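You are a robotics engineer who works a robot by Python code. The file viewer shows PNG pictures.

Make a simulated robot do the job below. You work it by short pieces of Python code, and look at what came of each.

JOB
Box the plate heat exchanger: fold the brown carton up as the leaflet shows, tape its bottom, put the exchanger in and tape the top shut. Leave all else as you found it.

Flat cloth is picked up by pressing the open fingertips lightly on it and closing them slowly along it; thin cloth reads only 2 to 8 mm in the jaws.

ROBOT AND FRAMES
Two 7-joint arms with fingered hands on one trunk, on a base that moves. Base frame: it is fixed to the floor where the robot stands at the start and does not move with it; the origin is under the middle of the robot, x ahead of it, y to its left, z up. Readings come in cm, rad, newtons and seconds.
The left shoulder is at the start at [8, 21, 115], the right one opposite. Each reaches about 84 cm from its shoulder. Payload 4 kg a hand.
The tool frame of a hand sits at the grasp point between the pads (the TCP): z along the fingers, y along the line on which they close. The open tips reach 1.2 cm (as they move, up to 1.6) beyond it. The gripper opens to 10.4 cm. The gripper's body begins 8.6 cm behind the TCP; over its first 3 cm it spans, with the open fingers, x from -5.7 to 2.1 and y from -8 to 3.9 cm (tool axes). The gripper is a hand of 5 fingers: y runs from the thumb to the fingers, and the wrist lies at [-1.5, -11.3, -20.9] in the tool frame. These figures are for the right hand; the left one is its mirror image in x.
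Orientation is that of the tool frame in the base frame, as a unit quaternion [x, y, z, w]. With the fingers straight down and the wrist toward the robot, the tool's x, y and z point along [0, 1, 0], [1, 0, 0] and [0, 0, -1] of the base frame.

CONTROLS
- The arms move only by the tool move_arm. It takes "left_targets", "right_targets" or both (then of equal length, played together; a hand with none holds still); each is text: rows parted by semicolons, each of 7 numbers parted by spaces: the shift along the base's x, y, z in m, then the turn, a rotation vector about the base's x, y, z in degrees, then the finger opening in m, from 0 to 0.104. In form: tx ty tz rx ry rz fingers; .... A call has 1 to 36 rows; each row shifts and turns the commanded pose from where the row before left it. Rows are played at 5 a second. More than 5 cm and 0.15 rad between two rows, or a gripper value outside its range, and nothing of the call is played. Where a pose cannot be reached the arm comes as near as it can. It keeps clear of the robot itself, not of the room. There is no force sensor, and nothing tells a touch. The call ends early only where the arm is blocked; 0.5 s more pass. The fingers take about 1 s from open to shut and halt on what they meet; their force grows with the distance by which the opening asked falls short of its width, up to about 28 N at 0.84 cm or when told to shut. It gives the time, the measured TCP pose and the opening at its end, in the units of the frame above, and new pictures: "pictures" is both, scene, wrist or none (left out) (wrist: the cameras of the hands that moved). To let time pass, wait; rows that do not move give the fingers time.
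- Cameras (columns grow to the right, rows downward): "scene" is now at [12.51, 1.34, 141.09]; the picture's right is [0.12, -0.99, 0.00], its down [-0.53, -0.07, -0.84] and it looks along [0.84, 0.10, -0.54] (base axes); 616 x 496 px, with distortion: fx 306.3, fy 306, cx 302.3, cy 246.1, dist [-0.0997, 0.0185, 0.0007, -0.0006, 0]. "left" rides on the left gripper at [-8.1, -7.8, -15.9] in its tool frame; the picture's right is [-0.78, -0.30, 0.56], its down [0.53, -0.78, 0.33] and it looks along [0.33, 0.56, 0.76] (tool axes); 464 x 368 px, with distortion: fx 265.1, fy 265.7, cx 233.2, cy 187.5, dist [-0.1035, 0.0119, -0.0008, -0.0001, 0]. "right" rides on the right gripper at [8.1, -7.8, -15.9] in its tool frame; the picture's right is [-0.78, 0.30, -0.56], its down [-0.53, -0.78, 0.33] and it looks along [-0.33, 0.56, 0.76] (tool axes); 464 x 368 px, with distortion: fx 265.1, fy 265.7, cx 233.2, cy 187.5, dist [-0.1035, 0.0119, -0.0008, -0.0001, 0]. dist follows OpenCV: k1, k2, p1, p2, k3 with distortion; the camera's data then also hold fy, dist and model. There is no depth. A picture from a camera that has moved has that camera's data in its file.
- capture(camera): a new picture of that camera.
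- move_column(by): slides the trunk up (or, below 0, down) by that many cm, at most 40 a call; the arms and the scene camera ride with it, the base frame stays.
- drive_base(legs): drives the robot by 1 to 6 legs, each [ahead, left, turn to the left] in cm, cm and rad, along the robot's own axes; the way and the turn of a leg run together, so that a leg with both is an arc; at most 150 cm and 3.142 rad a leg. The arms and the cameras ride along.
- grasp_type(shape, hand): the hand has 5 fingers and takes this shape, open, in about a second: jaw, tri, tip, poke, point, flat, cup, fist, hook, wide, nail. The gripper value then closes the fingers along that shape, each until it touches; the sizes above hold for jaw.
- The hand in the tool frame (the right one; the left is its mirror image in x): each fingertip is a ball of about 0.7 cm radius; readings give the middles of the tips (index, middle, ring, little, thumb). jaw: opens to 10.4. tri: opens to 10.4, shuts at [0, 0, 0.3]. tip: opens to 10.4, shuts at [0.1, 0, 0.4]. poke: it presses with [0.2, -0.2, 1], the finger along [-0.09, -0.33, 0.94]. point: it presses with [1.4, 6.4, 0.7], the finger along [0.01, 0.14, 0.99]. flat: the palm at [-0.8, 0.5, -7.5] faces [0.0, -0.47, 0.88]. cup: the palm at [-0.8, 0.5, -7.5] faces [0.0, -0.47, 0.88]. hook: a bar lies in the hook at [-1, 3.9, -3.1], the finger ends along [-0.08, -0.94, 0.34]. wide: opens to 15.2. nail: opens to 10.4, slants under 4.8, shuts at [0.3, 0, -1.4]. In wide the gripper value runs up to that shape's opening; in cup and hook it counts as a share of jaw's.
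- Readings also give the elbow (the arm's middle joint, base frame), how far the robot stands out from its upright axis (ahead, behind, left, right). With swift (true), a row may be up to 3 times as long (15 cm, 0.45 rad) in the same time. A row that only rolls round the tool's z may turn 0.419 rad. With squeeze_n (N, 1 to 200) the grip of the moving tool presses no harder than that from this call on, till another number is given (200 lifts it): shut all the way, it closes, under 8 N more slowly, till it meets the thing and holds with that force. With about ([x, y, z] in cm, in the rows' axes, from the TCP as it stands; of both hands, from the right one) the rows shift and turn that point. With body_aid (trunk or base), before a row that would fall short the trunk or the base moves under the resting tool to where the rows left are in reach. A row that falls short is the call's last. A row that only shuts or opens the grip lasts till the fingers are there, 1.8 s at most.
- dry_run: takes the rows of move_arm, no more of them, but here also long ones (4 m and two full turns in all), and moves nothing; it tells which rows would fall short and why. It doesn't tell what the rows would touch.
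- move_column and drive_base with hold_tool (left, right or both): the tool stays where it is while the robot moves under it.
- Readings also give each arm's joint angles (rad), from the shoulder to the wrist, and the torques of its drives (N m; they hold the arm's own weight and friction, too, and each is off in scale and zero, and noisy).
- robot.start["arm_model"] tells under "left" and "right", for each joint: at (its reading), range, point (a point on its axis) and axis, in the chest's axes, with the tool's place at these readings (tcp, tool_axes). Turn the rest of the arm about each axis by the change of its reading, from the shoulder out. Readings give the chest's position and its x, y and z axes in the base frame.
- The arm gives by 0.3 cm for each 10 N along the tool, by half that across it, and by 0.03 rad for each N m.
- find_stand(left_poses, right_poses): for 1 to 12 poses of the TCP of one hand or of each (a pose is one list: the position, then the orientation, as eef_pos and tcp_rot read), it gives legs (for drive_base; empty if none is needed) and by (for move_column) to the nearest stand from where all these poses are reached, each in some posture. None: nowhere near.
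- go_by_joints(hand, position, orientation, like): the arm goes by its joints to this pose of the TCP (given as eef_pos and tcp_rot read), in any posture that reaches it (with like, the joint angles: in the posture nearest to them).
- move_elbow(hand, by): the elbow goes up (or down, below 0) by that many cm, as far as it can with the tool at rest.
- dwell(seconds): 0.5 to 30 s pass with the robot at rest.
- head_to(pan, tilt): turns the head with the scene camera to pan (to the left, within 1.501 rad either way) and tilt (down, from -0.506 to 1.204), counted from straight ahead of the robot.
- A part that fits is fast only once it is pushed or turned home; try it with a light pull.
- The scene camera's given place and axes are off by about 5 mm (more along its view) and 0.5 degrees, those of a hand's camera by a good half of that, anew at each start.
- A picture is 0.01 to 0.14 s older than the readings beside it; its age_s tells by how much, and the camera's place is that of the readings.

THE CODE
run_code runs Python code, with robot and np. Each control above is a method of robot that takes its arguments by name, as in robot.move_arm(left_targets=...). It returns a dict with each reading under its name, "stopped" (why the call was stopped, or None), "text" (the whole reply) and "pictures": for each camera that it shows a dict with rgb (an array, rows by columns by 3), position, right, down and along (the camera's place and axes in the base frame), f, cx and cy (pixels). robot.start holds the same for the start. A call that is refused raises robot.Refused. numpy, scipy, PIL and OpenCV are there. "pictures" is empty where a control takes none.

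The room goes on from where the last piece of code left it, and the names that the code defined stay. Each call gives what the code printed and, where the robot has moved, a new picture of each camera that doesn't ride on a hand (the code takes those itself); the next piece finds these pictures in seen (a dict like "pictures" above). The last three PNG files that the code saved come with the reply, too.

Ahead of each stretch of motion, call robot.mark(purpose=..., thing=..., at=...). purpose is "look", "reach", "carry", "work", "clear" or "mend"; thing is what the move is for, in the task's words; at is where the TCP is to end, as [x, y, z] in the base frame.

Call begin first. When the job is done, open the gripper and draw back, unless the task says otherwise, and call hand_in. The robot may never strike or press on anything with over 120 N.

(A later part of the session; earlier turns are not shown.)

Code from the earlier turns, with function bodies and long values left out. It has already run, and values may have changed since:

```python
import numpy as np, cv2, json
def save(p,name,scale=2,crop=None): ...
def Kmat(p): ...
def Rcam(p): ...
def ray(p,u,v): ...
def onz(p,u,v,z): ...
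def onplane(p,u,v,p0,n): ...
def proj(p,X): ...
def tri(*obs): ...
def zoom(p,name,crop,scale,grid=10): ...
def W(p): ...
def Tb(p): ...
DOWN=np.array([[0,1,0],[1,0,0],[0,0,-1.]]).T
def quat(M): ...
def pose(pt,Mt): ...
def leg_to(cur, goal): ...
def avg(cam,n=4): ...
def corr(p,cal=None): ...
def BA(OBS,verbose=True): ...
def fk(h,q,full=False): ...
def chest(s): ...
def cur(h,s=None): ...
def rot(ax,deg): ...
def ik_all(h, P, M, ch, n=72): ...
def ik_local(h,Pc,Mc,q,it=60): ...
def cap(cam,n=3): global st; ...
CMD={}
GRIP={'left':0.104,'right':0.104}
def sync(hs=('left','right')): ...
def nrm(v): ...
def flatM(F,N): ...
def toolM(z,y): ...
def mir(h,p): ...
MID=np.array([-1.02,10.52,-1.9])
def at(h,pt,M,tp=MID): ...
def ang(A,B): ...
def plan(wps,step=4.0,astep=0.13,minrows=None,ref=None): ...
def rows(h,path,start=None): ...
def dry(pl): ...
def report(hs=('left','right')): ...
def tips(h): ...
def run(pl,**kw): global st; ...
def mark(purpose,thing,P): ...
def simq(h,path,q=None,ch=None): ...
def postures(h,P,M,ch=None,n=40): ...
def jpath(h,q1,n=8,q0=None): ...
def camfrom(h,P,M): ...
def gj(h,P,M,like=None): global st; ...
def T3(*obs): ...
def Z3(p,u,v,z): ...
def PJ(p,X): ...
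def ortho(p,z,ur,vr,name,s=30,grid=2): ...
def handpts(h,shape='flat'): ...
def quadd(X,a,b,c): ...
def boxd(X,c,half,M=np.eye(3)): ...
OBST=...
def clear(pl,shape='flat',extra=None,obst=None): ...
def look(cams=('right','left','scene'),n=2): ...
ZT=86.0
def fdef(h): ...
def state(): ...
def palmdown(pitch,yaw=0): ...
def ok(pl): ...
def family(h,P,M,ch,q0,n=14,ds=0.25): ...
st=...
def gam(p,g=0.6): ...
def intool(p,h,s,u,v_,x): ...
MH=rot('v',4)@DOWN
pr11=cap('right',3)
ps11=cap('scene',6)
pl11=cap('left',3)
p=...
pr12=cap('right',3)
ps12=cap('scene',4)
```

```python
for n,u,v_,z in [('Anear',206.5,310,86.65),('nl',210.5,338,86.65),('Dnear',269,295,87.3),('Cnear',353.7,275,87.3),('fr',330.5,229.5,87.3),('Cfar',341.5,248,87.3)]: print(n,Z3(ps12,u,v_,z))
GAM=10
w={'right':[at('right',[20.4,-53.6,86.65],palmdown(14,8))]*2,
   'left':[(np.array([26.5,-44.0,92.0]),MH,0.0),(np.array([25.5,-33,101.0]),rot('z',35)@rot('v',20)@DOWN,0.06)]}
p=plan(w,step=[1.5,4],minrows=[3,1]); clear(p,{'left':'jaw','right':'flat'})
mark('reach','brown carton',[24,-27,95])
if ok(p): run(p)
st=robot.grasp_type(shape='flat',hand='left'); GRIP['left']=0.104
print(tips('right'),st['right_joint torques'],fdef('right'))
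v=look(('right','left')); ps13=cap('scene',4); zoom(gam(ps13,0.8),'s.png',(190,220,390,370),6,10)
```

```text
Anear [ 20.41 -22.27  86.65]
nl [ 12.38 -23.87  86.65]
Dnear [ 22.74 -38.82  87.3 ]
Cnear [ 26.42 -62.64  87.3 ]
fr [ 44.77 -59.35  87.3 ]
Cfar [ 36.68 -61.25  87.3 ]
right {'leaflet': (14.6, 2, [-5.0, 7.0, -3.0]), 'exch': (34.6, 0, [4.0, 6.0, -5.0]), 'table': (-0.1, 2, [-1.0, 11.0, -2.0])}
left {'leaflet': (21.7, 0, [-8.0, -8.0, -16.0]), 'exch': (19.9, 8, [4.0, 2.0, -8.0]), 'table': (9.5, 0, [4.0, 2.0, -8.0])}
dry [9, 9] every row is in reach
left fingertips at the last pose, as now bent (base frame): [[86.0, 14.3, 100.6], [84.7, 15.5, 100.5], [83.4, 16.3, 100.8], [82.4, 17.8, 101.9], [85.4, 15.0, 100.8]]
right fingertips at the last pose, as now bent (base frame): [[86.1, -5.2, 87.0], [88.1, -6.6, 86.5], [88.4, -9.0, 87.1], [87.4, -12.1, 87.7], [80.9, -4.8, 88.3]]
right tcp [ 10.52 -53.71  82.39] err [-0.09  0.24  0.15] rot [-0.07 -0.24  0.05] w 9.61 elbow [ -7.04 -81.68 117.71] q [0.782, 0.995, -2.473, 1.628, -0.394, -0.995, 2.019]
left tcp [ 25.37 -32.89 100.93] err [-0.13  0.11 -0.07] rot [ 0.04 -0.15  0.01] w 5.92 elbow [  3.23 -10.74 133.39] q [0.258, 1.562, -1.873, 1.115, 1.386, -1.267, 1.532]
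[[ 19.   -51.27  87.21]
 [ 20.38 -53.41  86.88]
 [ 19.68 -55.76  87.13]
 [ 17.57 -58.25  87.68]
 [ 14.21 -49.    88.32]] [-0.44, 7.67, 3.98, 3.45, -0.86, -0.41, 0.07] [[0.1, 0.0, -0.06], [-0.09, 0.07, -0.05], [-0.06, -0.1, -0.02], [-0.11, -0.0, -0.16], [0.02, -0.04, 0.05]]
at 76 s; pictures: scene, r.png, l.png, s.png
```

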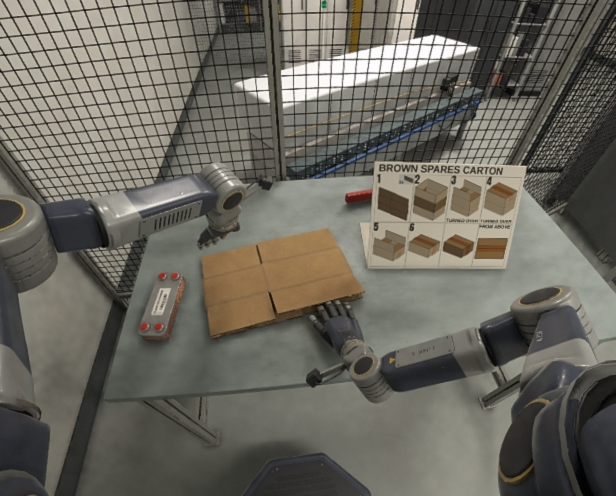

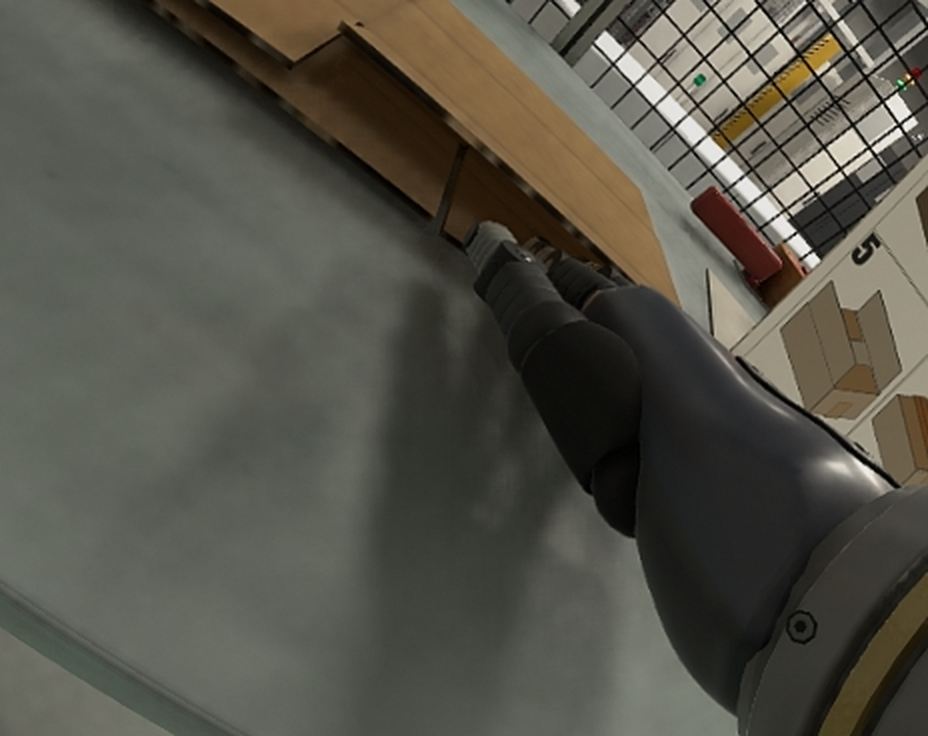

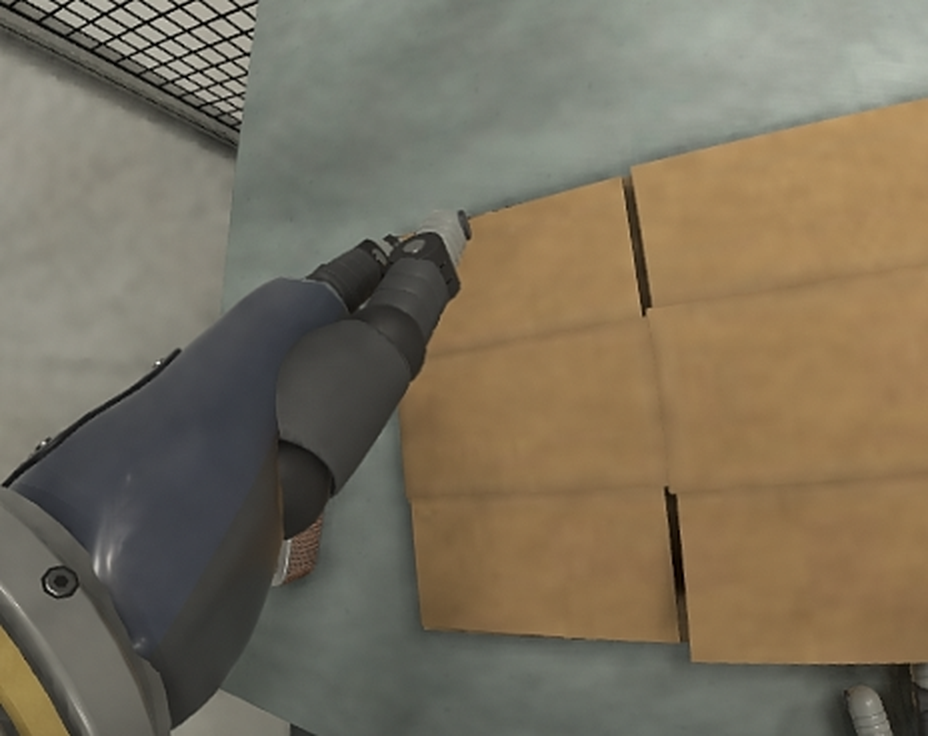

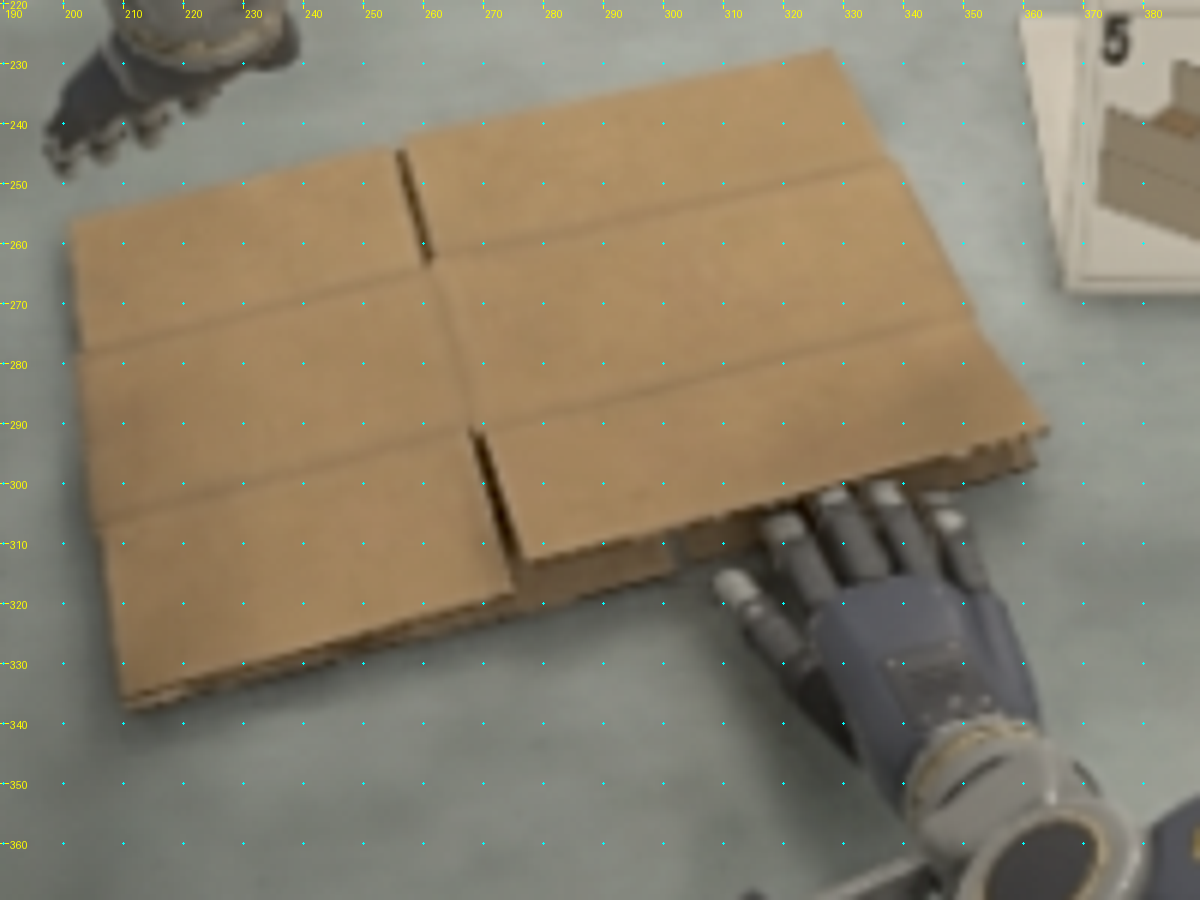

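```python
pl13,pr13=v['left'],v['right']
print('Anear',T3((ps13,205.3,308),(pl13,204,249.5)))
print('nl',T3((ps13,210,335),(pl13,211.5,313.7)))
print('Dnear',T3((ps13,268,290.5),(pl13,333.5,243)))
print('Dfar',T3((ps13,260.5,263.5),(pl13,322,158)))
print('AD flap corner',T3((ps13,275,318),(pl13,339.5,321),(pr13,145.5,32.5)))
print('DC flap corner',T3((ps13,276.7,312.5),(pl13,345.5,330.5),(pr13,171.5,11.5)))
print('AB flap corner',T3((ps13,301.5,314.5),(pr13,215.5,115)))
print('Cnear',Z3(ps13,352.5,272,86.65),'BC flap corner',Z3(ps13,362.5,297,86.3),'Bnear',Z3(pr13,231.5,72,86.3))
```

```text
Anear (array([ 20.62, -22.14,  87.18]), [0.06, 0.06])
nl (array([ 12.48, -24.18,  87.91]), [0.13, 0.13])
Dnear (array([ 23.71, -38.71,  87.89]), [0.09, 0.09])
Dfar (array([ 32.93, -37.01,  88.09]), [0.09, 0.09])
AD flap corner (array([ 15.34, -40.01,  87.8 ]), [0.1, 0.07, 0.07])
DC flap corner (array([ 15.5 , -40.7 ,  90.04]), [0.19, 0.13, 0.14])
AB flap corner (array([ 16.77, -46.95,  85.72]), [0.2, 0.2])
Cnear [ 27.86 -62.61  86.65] BC flap corner [ 19.62 -63.53  86.3 ] Bnear [ 24.77 -45.69  86.3 ]
at 76 s; pictures: none, as the robot has not moved
```

```python
GAM=10.3; OB=np.array([24.95,-45.9,ZT]); RC=rot('z',GAM)
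def C3(a,l,z): return OB+RC@np.array([a,l,z],float)
def wallM(th,lam,dl,side=1):
    t=np.radians(th); w_=np.array([0,side*np.cos(t),np.sin(t)]); N0=np.array([0,-side*np.sin(t),np.cos(t)])
    la,d=np.radians(lam),np.radians(dl); F0=-w_*np.cos(la)+np.array([1,0,0])*np.sin(la)
    return RC@flatM(F0*np.cos(d)+N0*np.sin(d),N0*np.cos(d)-F0*np.sin(d))
def onwall(th,d,a,off=0.72):
    t=np.radians(th); return C3(a,(24.1-d)*np.cos(t)+off*np.sin(t),(24.1-d)*np.sin(t)-off*np.cos(t))
Rhold=at('right',[20.5,-53.6,86.15],palmdown(14,8))
w={'left':[at('left',C3(2,26.3,7),wallM(75,8,0)),at('left',C3(1.2,25.8,2),wallM(62,8,0)),at('left',C3(1.0,25.4,0.8),wallM(60,8,0))],'right':[Rhold]*3}
p=plan(w,step=[4,2.5,0.7],ref=MID); clear(p); 
sv=dict(CMD); CMD['left']=p['left'][-1][:2]
w2={'left':[at('left',C3(1,24.4,0.82),wallM(60,8,0)),at('left',C3(1,24.25,2.4),wallM(50,8,0)),at('left',C3(1,23.75,4.45),wallM(36,8,0))]}
p2=plan(w2,step=[0.4,1,1],ref=MID); clear(p2); CMD['left']=p2['left'][-1][:2]
w3={'left':[at('left',onwall(25,0.8,1.3),wallM(25,12,-7)),at('left',onwall(40,2.5,1.8),wallM(40,22,4)),at('left',onwall(55,4,2.3),wallM(55,38,8)),at('left',onwall(72,5.5,3),wallM(72,56,8)),at('left',onwall(90,7,3.5),wallM(90,72,8))]}
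p3=plan(w3,step=2.5,ref=MID); clear(p3); CMD.update(sv)
print(ok(p)); print(ok({'left':p['left']+p2['left']+p3['left']}))
for q,e,el,wr in simq('left',p['left']+p2['left']+p3['left'])[::4]: print(q,round(e,2),el,wr)
```

```text
left {'leaflet': (33.0, 0, [-8.0, -8.0, -16.0]), 'exch': (2.0, 15, [-4.0, 6.0, -5.0]), 'table': (0.1, 15, [1.0, 11.0, -2.0])}
right {'leaflet': (14.5, 11, [-5.0, 7.0, -3.0]), 'exch': (34.6, 11, [4.0, 6.0, -5.0]), 'table': (-0.6, 11, [-1.0, 11.0, -2.0])}
left {'leaflet': (45.5, 8, [1.0, 11.0, -2.0]), 'exch': (2.3, 0, [-4.0, 6.0, -5.0]), 'table': (0.1, 0, [1.0, 11.0, -2.0])}
left {'leaflet': (24.9, 16, [3.0, 10.0, -2.0]), 'exch': (5.7, 0, [4.0, 2.0, -8.0]), 'table': (6.3, 0, [1.0, 11.0, -2.0])}
dry [16, 16] every row is in reach
left fingertips at the last pose, as now bent (base frame): [[78.7, 26.1, 88.1], [77.4, 24.4, 86.9], [75.1, 23.6, 87.3], [72.3, 23.3, 89.1], [79.2, 29.7, 92.2]]
right fingertips at the last pose, as now bent (base frame): [[86.3, -5.2, 86.6], [88.3, -6.6, 86.5], [88.6, -9.0, 86.6], [87.4, -12.1, 87.2], [80.9, -4.7, 87.8]]
True
dry [42] every row is in reach
left fingertips at the last pose, as now bent (base frame): [[91.8, 4.6, 105.5], [92.3, 4.5, 103.1], [90.8, 4.0, 101.2], [88.0, 2.9, 99.9], [88.4, 3.7, 109.8]]
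True
[ 0.33  1.56 -1.83  1.14  1.44 -1.26  1.56] 0.0 [  2.53  -9.25 132.83] [ 21.52 -31.33 125.34]
[ 0.62  1.49 -1.71  1.27  1.6  -1.2   1.71] 0.0 [ -2.01  -1.87 130.75] [ 20.23 -21.57 126.18]
[ 0.86  1.34 -1.63  1.32  1.74 -1.11  1.8 ] 0.0 [ -7.71   2.64 126.17] [ 18.   -12.63 123.08]
[ 1.06  1.07 -1.59  1.23  1.9  -1.05  1.66] 0.01 [-14.17   3.11 118.44] [ 14.53  -4.7  114.07]
[ 1.06  0.92 -1.54  1.07  2.   -1.09  1.42] 0.0 [-15.38   1.   114.66] [ 13.64  -2.7  107.71]
[ 1.06  0.88 -1.48  1.    2.09 -1.16  1.32] 0.0 [-15.77   0.27 113.61] [ 13.34  -1.08 106.23]
[ 1.    0.82 -1.33  0.74  2.31 -1.41  1.11] 0.0 [-15.25  -1.66 111.92] [ 12.63   2.82 101.59]
[ 1.22  0.72 -1.4   1.28  2.18 -1.07  1.32] 0.0 [-20.49  -1.92 109.93] [  9.45  -3.9  108.  ]
[ 1.29  0.7  -1.62  1.67  1.79 -0.58  1.54] 0.01 [-21.89  -1.65 109.91] [  5.52 -13.7  112.7 ]
[ 1.06  0.46 -1.57  1.83  0.52 -0.51  2.24] 0.01 [-20.45  -8.25 105.9 ] [  2.42 -25.73 114.59]
[ 0.45  0.29 -1.19  1.69 -0.32 -0.59  2.45] 0.0 [-18.94 -15.77 103.79] [  1.1  -36.56 112.15]
at 76 s; pictures: scene
```

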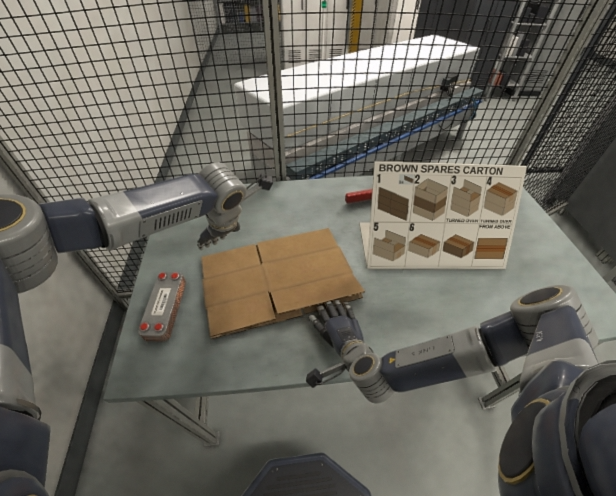

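```python
mark('reach','brown carton',p['left'][-1][0]); run(p)
print(tips('right')[:3],st['right_joint torques'],fdef('right')[:3],tips('left')[:3])
mark('work','brown carton',p2['left'][-1][0]); run(p2)
print(tips('left')[:3],fdef('left')[:3],st['left_joint torques'])
v=look(('right','left')); ps14=cap('scene',3); zoom(gam(ps14,0.8),'s.png',(150,200,390,370),5,10)
```

```text
left tcp [ 21.51 -21.91  97.43] err [-0.    0.34  0.  ] rot [ 0.17 -0.15  0.05] w 9.62 elbow [-15.82   1.41 114.41] q [1.079, 0.92, -1.532, 1.073, 1.988, -1.098, 1.414]
right tcp [ 10.61 -53.65  82.06] err [-0.11  0.29  0.32] rot [ 0.01 -1.06 -0.01] w 0.0 elbow [ -7.06 -81.6  117.59] q [0.782, 0.977, -2.478, 1.597, -0.428, -0.986, 2.037]
[[ 19.01 -51.23  87.01]
 [ 20.4  -53.39  86.68]
 [ 19.76 -55.73  87.  ]] [0.02, 7.06, 2.68, 2.98, -0.13, -0.12, 0.14] [[0.12, -0.01, -0.08], [-0.09, 0.07, -0.05], [-0.06, -0.05, -0.11]] [[ 23.31 -19.26  87.93]
 [ 21.44 -20.42  86.85]
 [ 18.96 -20.44  87.26]]
left tcp [ 20.99 -19.05 100.75] err [-0.02  0.45 -0.03] rot [0.12 0.08 0.04] w 9.62 elbow [-15.54  -1.35 111.8 ] q [1.007, 0.81, -1.318, 0.756, 2.288, -1.412, 1.119]
[[ 23.48 -20.4   91.14]
 [ 21.62 -21.88  90.17]
 [ 19.18 -21.81  90.7 ]] [[-0.11, 0.01, -0.02], [0.05, 0.13, -0.2], [0.06, -0.02, -0.04]] [-0.05, 12.99, 1.55, 5.05, 1.28, -0.24, 0.04]
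at 82 s; pictures: scene, r.png, l.png, s.png
```

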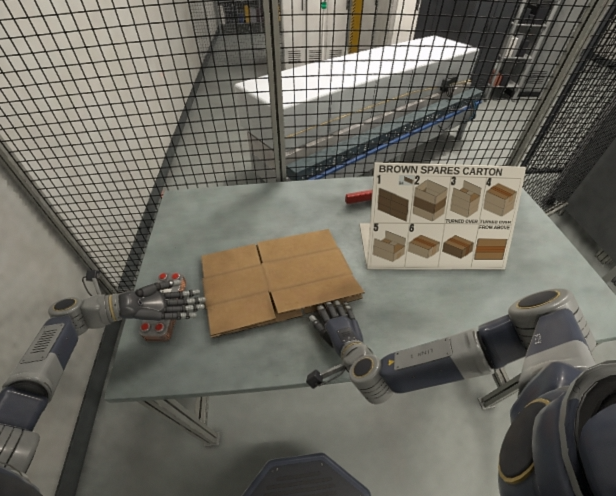

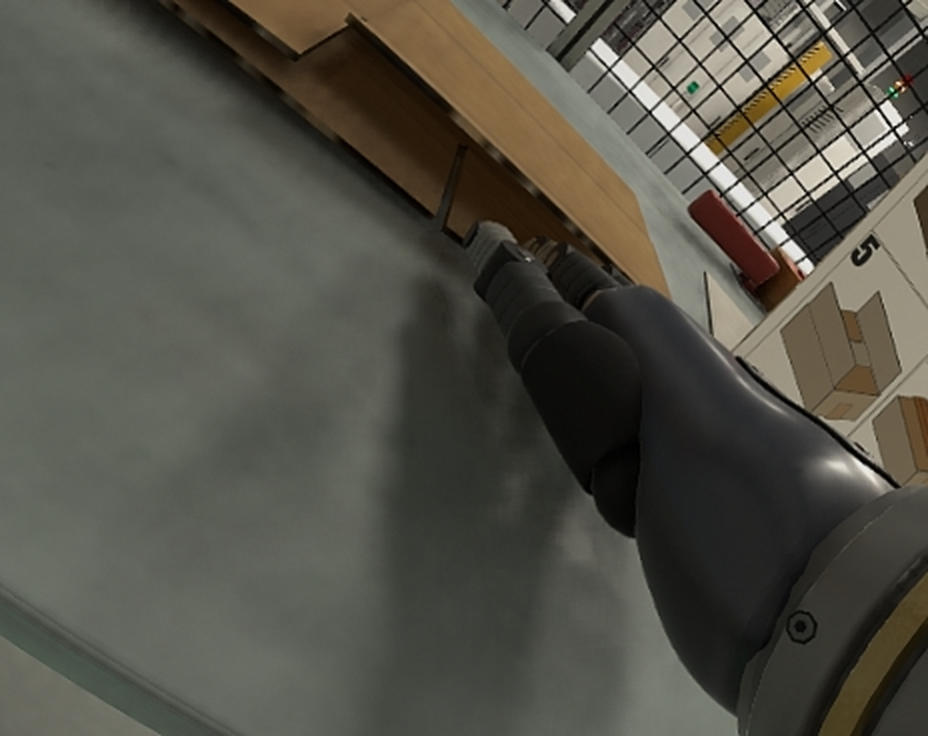

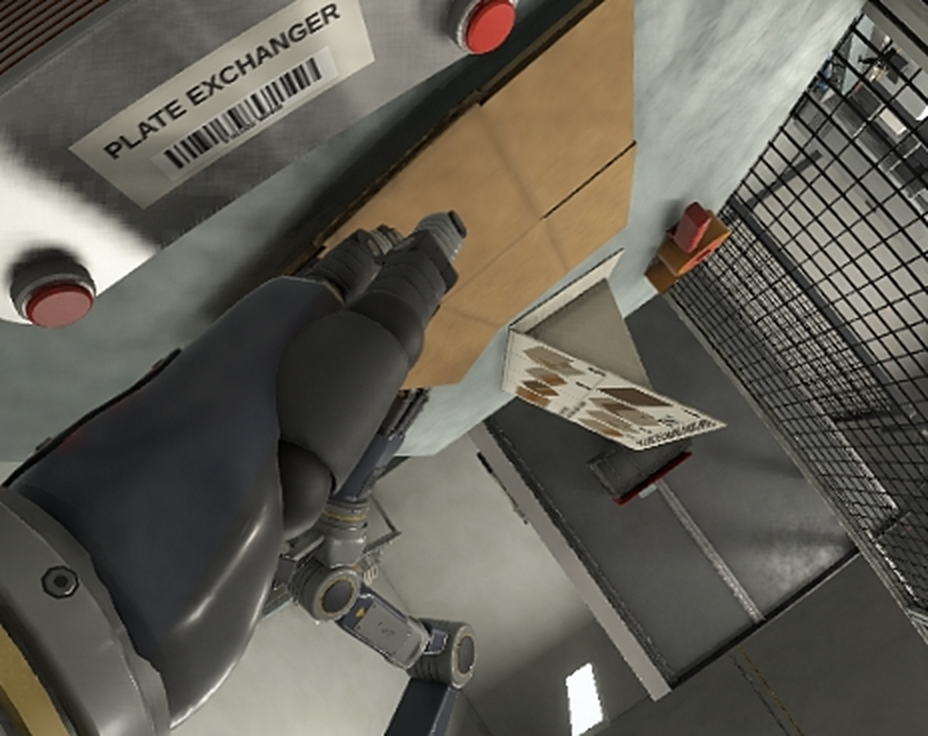

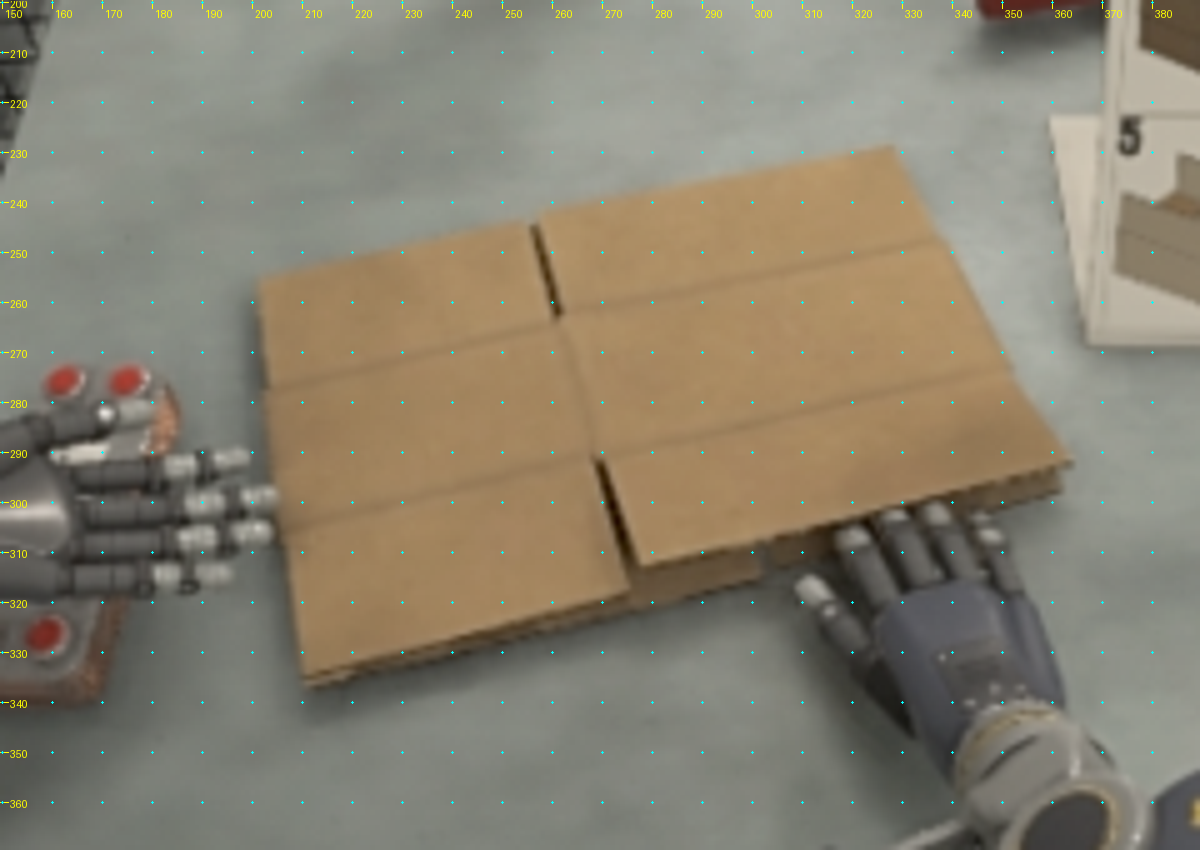

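```python
pl14=v['left']; zoom(gam(pl14),'l.png',(130,0,330,160),6,10)
print('Afar',T3((ps14,202.5,277.3),(pl14,238.5,51)),'Anear',T3((ps14,205.2,307.3),(pl14,157,123)))
print('Dfar',T3((ps14,261,263),(pl14,272,108)))
for e in (60,55,50,45):
    for l in (25.3,23.4):
        print(e,l); clear({'left':[at('left',C3(1,l,0.8),wallM(e,12,0))]},obst={'exch':OBST['exch']})
```

```text
Afar (array([ 30.19, -20.52,  87.95]), [0.05, 0.05]) Anear (array([ 20.52, -22.08,  87.9 ]), [0.02, 0.02])
Dfar (array([ 33.53, -36.95,  87.95]), [0.09, 0.09])
60 25.3
left {'exch': (2.3, 0, [-4.0, 6.0, -5.0])}
60 23.4
left {'exch': (3.6, 0, [-4.0, 6.0, -5.0])}
55 25.3
left {'exch': (1.8, 0, [-4.0, 6.0, -5.0])}
55 23.4
left {'exch': (3.0, 0, [2.0, 2.0, -8.0])}
50 25.3
left {'exch': (1.2, 0, [-4.0, 6.0, -5.0])}
50 23.4
left {'exch': (2.1, 0, [2.0, 2.0, -8.0])}
45 25.3
left {'exch': (0.7, 0, [-4.0, 6.0, -5.0])}
45 23.4
left {'exch': (1.3, 0, [2.0, 2.0, -8.0])}
at 82 s; pictures: l.png
```

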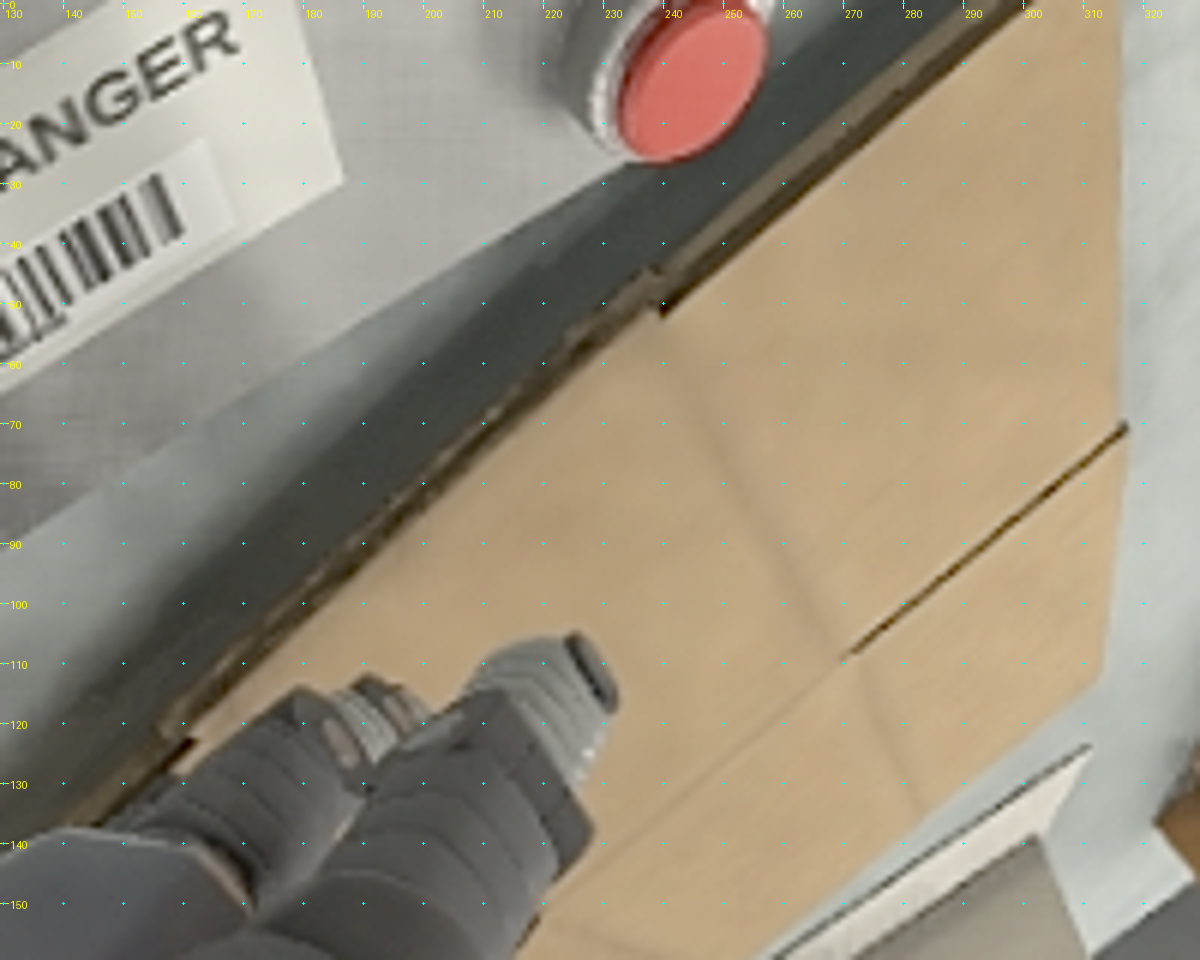

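```python
w2={'left':[at('left',C3(1,25.1,3.0),wallM(43,10,0)),at('left',C3(1,25.0,1.3),wallM(50,12,0)),at('left',C3(1,24.5,0.78),wallM(50,12,0)),at('left',C3(1,23.4,0.78),wallM(47,12,0)),
            at('left',C3(1,22.8,2.4),wallM(36,12,0)),at('left',onwall(15,1.7,1.2,1.0),wallM(26,12,0))]}
p2=plan(w2,step=[1,1,0.5,0.5,1,1.2],ref=MID); clear(p2,obst={'exch':OBST['exch']})
mark('mend','brown carton',p2['left'][-1][0])
if ok(p2): run(p2)
print(tips('left')[:3],fdef('left')[:3],st['left_joint torques'])
v=look(('right','left')); ps14=cap('scene',3); zoom(gam(ps14,0.8),'s.png',(150,200,390,370),5,10)
```

```text
left {'exch': (1.3, 9, [2.0, 2.0, -8.0])}
dry [13] every row is in reach
left fingertips at the last pose, as now bent (base frame): [[80.2, 23.9, 91.4], [79.2, 21.6, 90.6], [77.0, 20.8, 90.9], [73.7, 21.0, 91.5], [79.4, 28.8, 93.6]]
left tcp [ 20.73 -19.28 100.39] err [ 0.08  0.42 -0.09] rot [0.59 0.04 0.28] w 0.0 elbow [-15.7   -3.4  109.81] q [0.97, 0.73, -1.257, 0.658, 2.403, -1.463, 0.99]
[[ 23.92 -21.97  91.39]
 [ 22.22 -23.58  90.51]
 [ 19.82 -23.67  90.81]] [[-0.04, -0.02, 0.09], [0.09, 0.01, -0.19], [0.06, -0.02, -0.04]] [-1.22, 10.66, 0.66, 5.98, 1.42, -0.86, 0.14]
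at 85 s; pictures: scene, r.png, l.png, s.png
```

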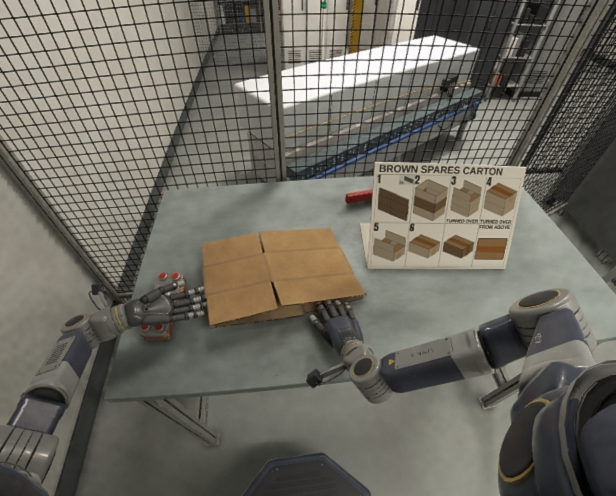

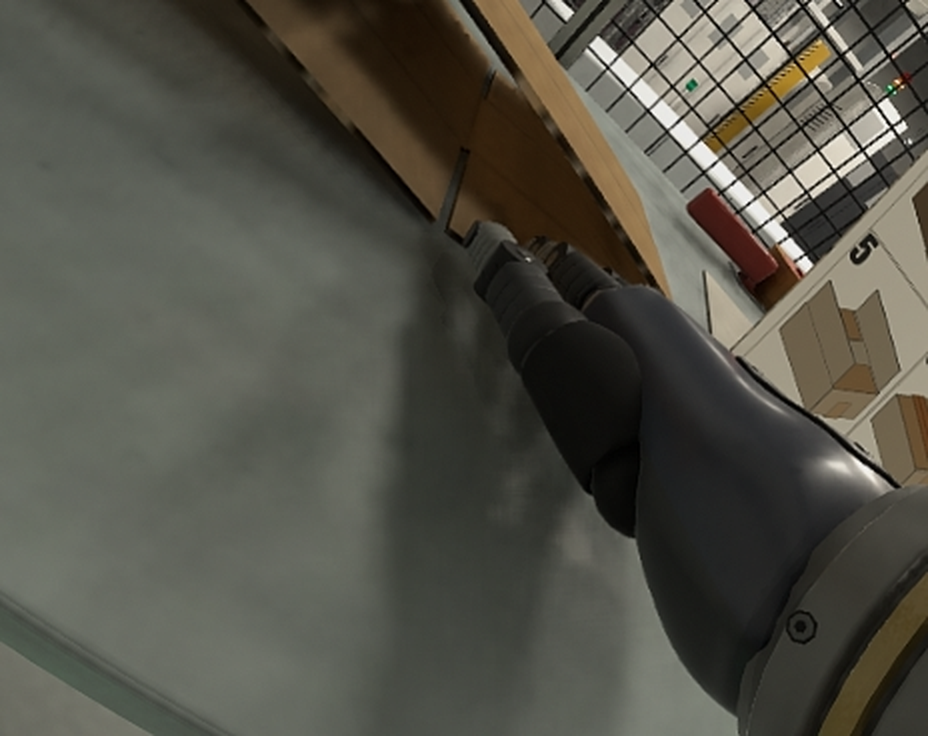

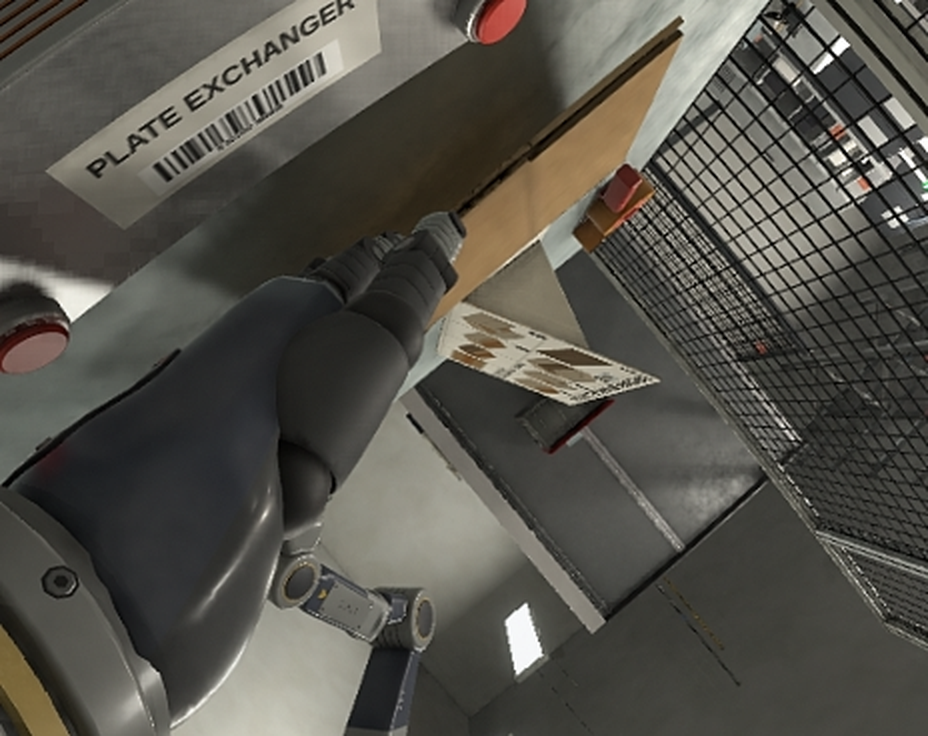

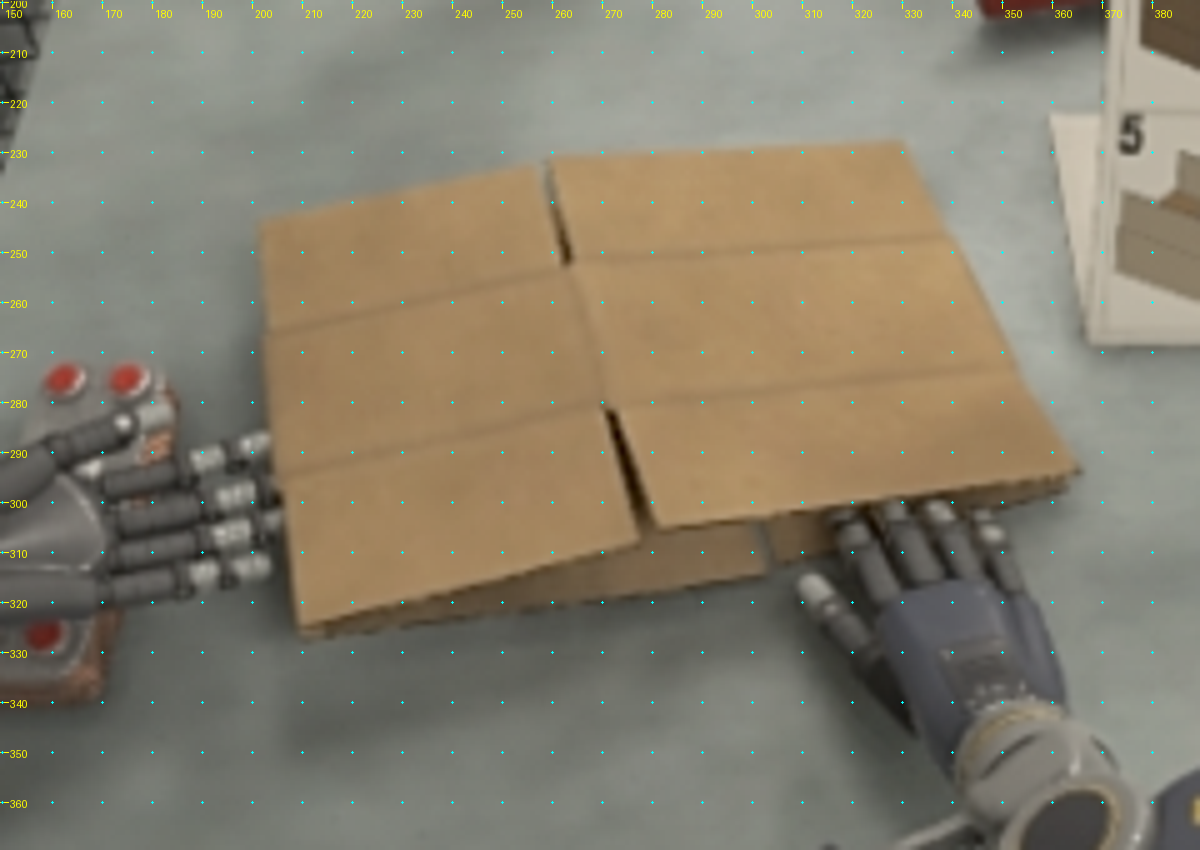

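```python
w3={'left':[at('left',onwall(26,2.6,1.4),wallM(26,14,-3)),at('left',onwall(40,3.6,1.8),wallM(40,22,5)),at('left',onwall(55,4.6,2.3),wallM(55,38,8))]}
p3=plan(w3,step=2.2,ref=MID); mark('work','brown carton',p3['left'][-1][0])
if ok(p3): run(p3)
print(tips('left')[:3],fdef('left')[:3],st['left_joint torques'],st['right_joint torques'])
v=look(('right','left')); ps15=cap('scene',3); zoom(gam(ps15,0.8),'s.png',(150,170,410,370),4.5,10)
```

```text
dry [10] every row is in reach
left fingertips at the last pose, as now bent (base frame): [[85.7, 15.4, 103.2], [85.4, 13.6, 101.4], [83.6, 12.2, 100.8], [80.4, 11.2, 100.9], [83.3, 18.3, 107.2]]
left tcp [ 20.19 -34.54 111.03] err [-0.1   0.13 -0.1 ] rot [ 0.17 -0.01  0.2 ] w 0.0 elbow [-21.11  -0.61 110.7 ] q [1.265, 0.728, -1.714, 1.73, 1.593, -0.408, 1.684]
[[ 25.84 -32.14 103.11]
 [ 24.98 -33.73 101.2 ]
 [ 22.71 -34.4  100.75]] [[-0.08, 0.02, -0.01], [0.16, 0.13, -0.17], [0.06, -0.02, -0.04]] [-0.71, 7.01, 2.3, 6.64, 0.52, 0.74, 0.03] [-0.94, 5.93, 1.97, 3.74, 0.0, 0.45, 0.01]
at 88 s; pictures: scene, r.png, l.png, s.png
```

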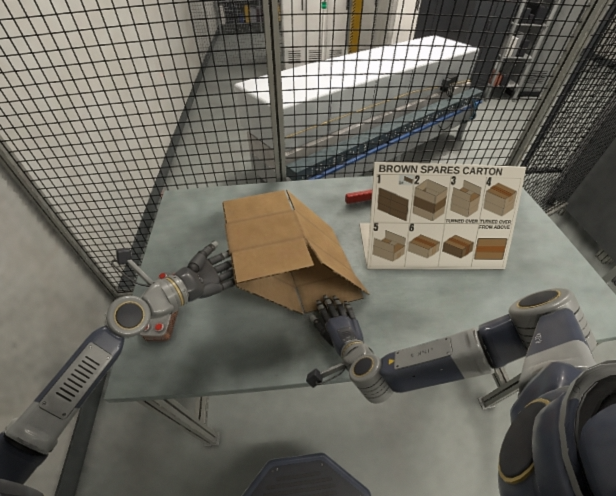

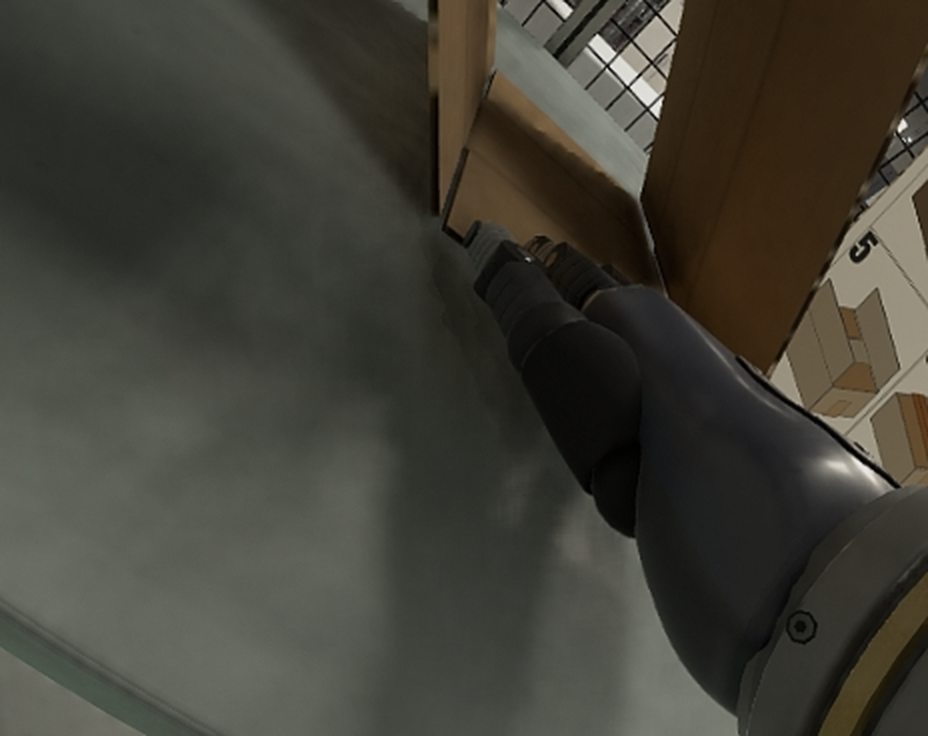

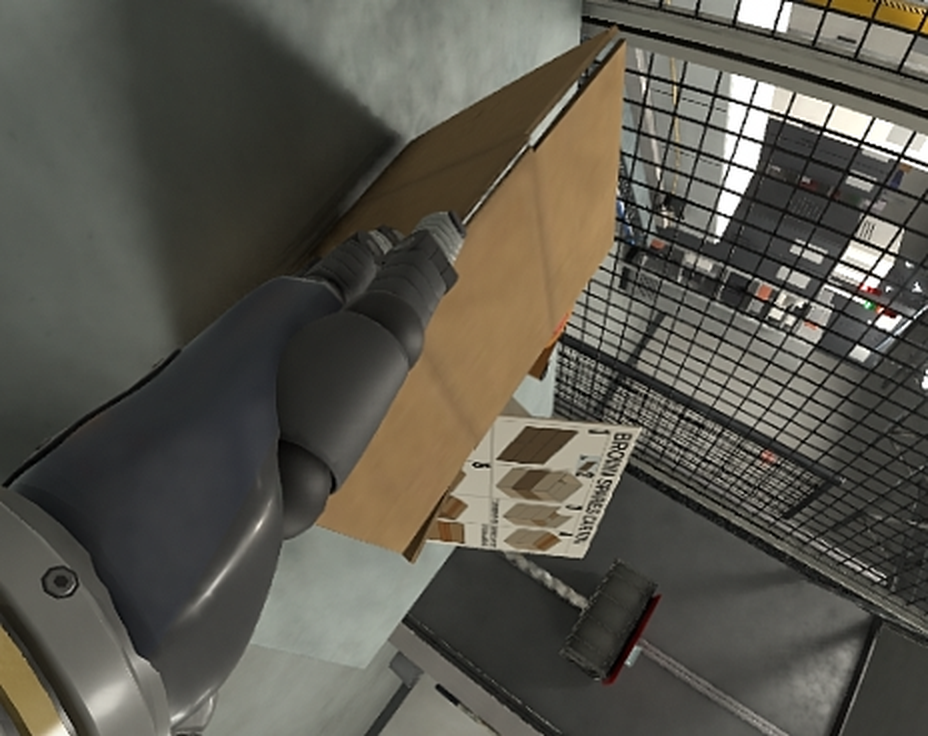

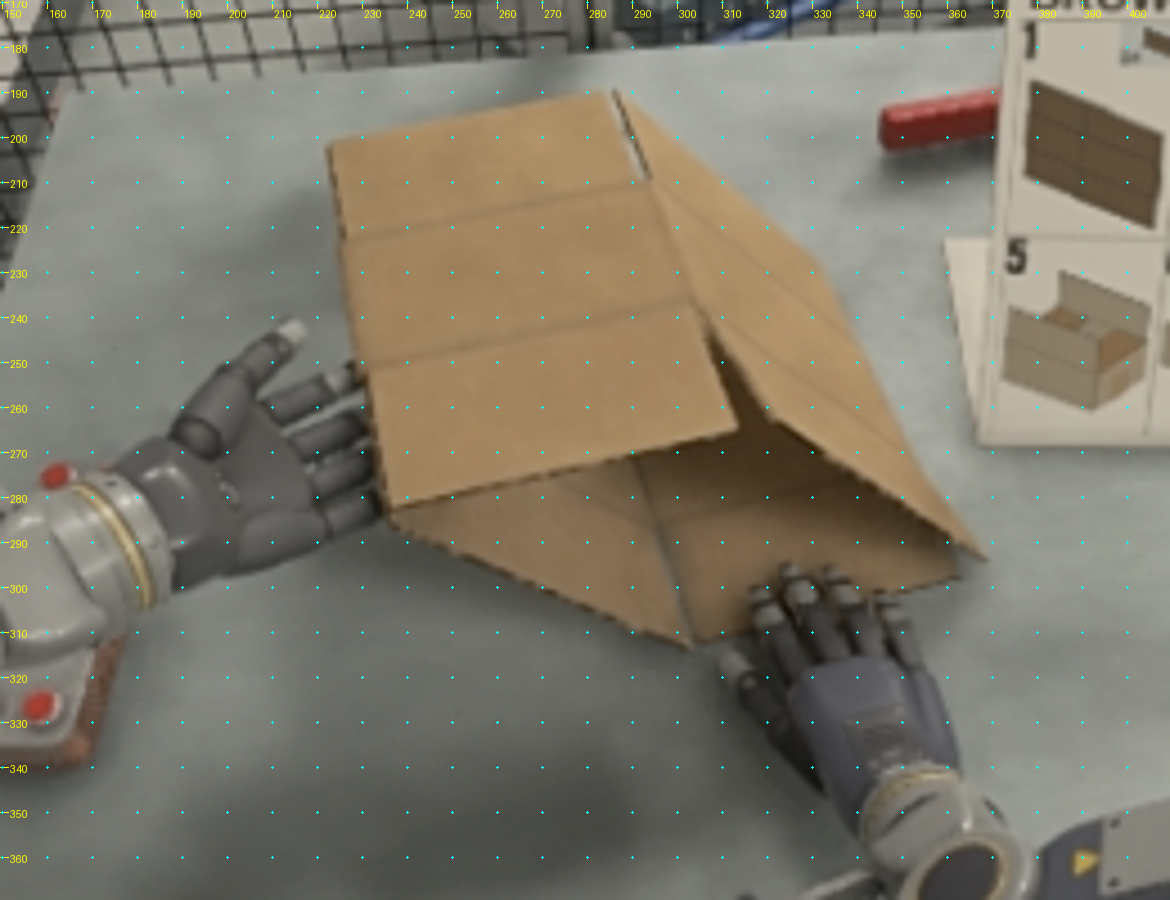

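```python
w3={'left':[at('left',onwall(72,5.6,3),wallM(72,54,8)),at('left',onwall(90,6.5,3.5),wallM(90,66,8)),at('left',onwall(104,6.5,3.5),wallM(104,68,8)),at('left',onwall(86,6.5,3.5),wallM(88,70,8))]}
p3=plan(w3,step=2.4,ref=MID); mark('work','brown carton',p3['left'][-1][0]); clear(p3)
for q,e,el,wr in simq('left',p3['left'])[::2]: print(q,round(e,2),el,wr)
if ok(p3): run(p3)
print(tips('left')[:3],fdef('left')[:3],st['left_joint torques'],st['right_joint torques'])
v=look(('right','left')); ps15=cap('scene',3); zoom(gam(ps15,0.8),'s.png',(200,150,410,370),4.5,10)
```

```text
left {'leaflet': (20.9, 10, [1.0, 11.0, -2.0]), 'exch': (20.6, 0, [2.0, -8.0, -16.0]), 'table': (13.8, 12, [5.0, 7.0, -3.0])}
[ 1.18  0.75 -1.73  1.77  1.18 -0.33  2.05] 0.0 [-19.29  -0.8  111.16] [  4.03 -19.6  113.83]
[ 1.03  0.49 -1.55  1.82  0.55 -0.53  2.26] 0.01 [-19.74  -7.68 106.31] [  2.83 -25.56 114.94]
[ 0.73  0.37 -1.35  1.79  0.14 -0.63  2.35] 0.0 [-18.81 -12.27 104.69] [  2.21 -31.16 114.97]
[ 0.44  0.4  -1.22  1.71 -0.17 -0.71  2.48] 0.0 [-16.12 -14.35 104.88] [  2.02 -36.29 114.59]
[ 0.19  0.51 -1.16  1.6  -0.31 -0.86  2.57] 0.0 [-11.9  -16.23 106.24] [  2.27 -41.39 114.61]
[ 0.02  0.64 -1.15  1.49 -0.29 -1.01  2.56] 0.0 [ -8.07 -18.55 108.21] [  2.79 -45.71 115.18]
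[ 0.22  0.47 -1.19  1.59 -0.41 -0.79  2.62] 0.0 [-13.09 -16.11 105.7 ] [  1.73 -41.21 113.06]
dry [14] every row is in reach
left fingertips at the last pose, as now bent (base frame): [[91.2, 6.1, 105.9], [91.6, 6.0, 103.4], [90.1, 5.1, 101.6], [87.2, 4.0, 100.4], [88.0, 5.0, 110.2]]
left tcp [ 20.91 -49.68 107.74] err [ 0.12  0.33 -0.07] rot [0.48 0.14 0.12] w 0.0 elbow [-17.92 -14.84 104.13] q [0.429, 0.325, -1.234, 1.674, -0.412, -0.632, 2.529]
[[ 27.89 -42.71 105.8 ]
 [ 28.13 -43.2  103.35]
 [ 26.5  -43.12 101.6 ]] [[0.0, 0.04, -0.05], [0.14, 0.03, 0.21], [0.06, -0.02, -0.04]] [-1.47, 7.23, 0.16, 7.12, -0.64, 1.11, -0.06] [-0.52, 5.92, 2.13, 3.2, 0.0, 0.18, 0.08]
at 91 s; pictures: scene, r.png, l.png, s.png
```

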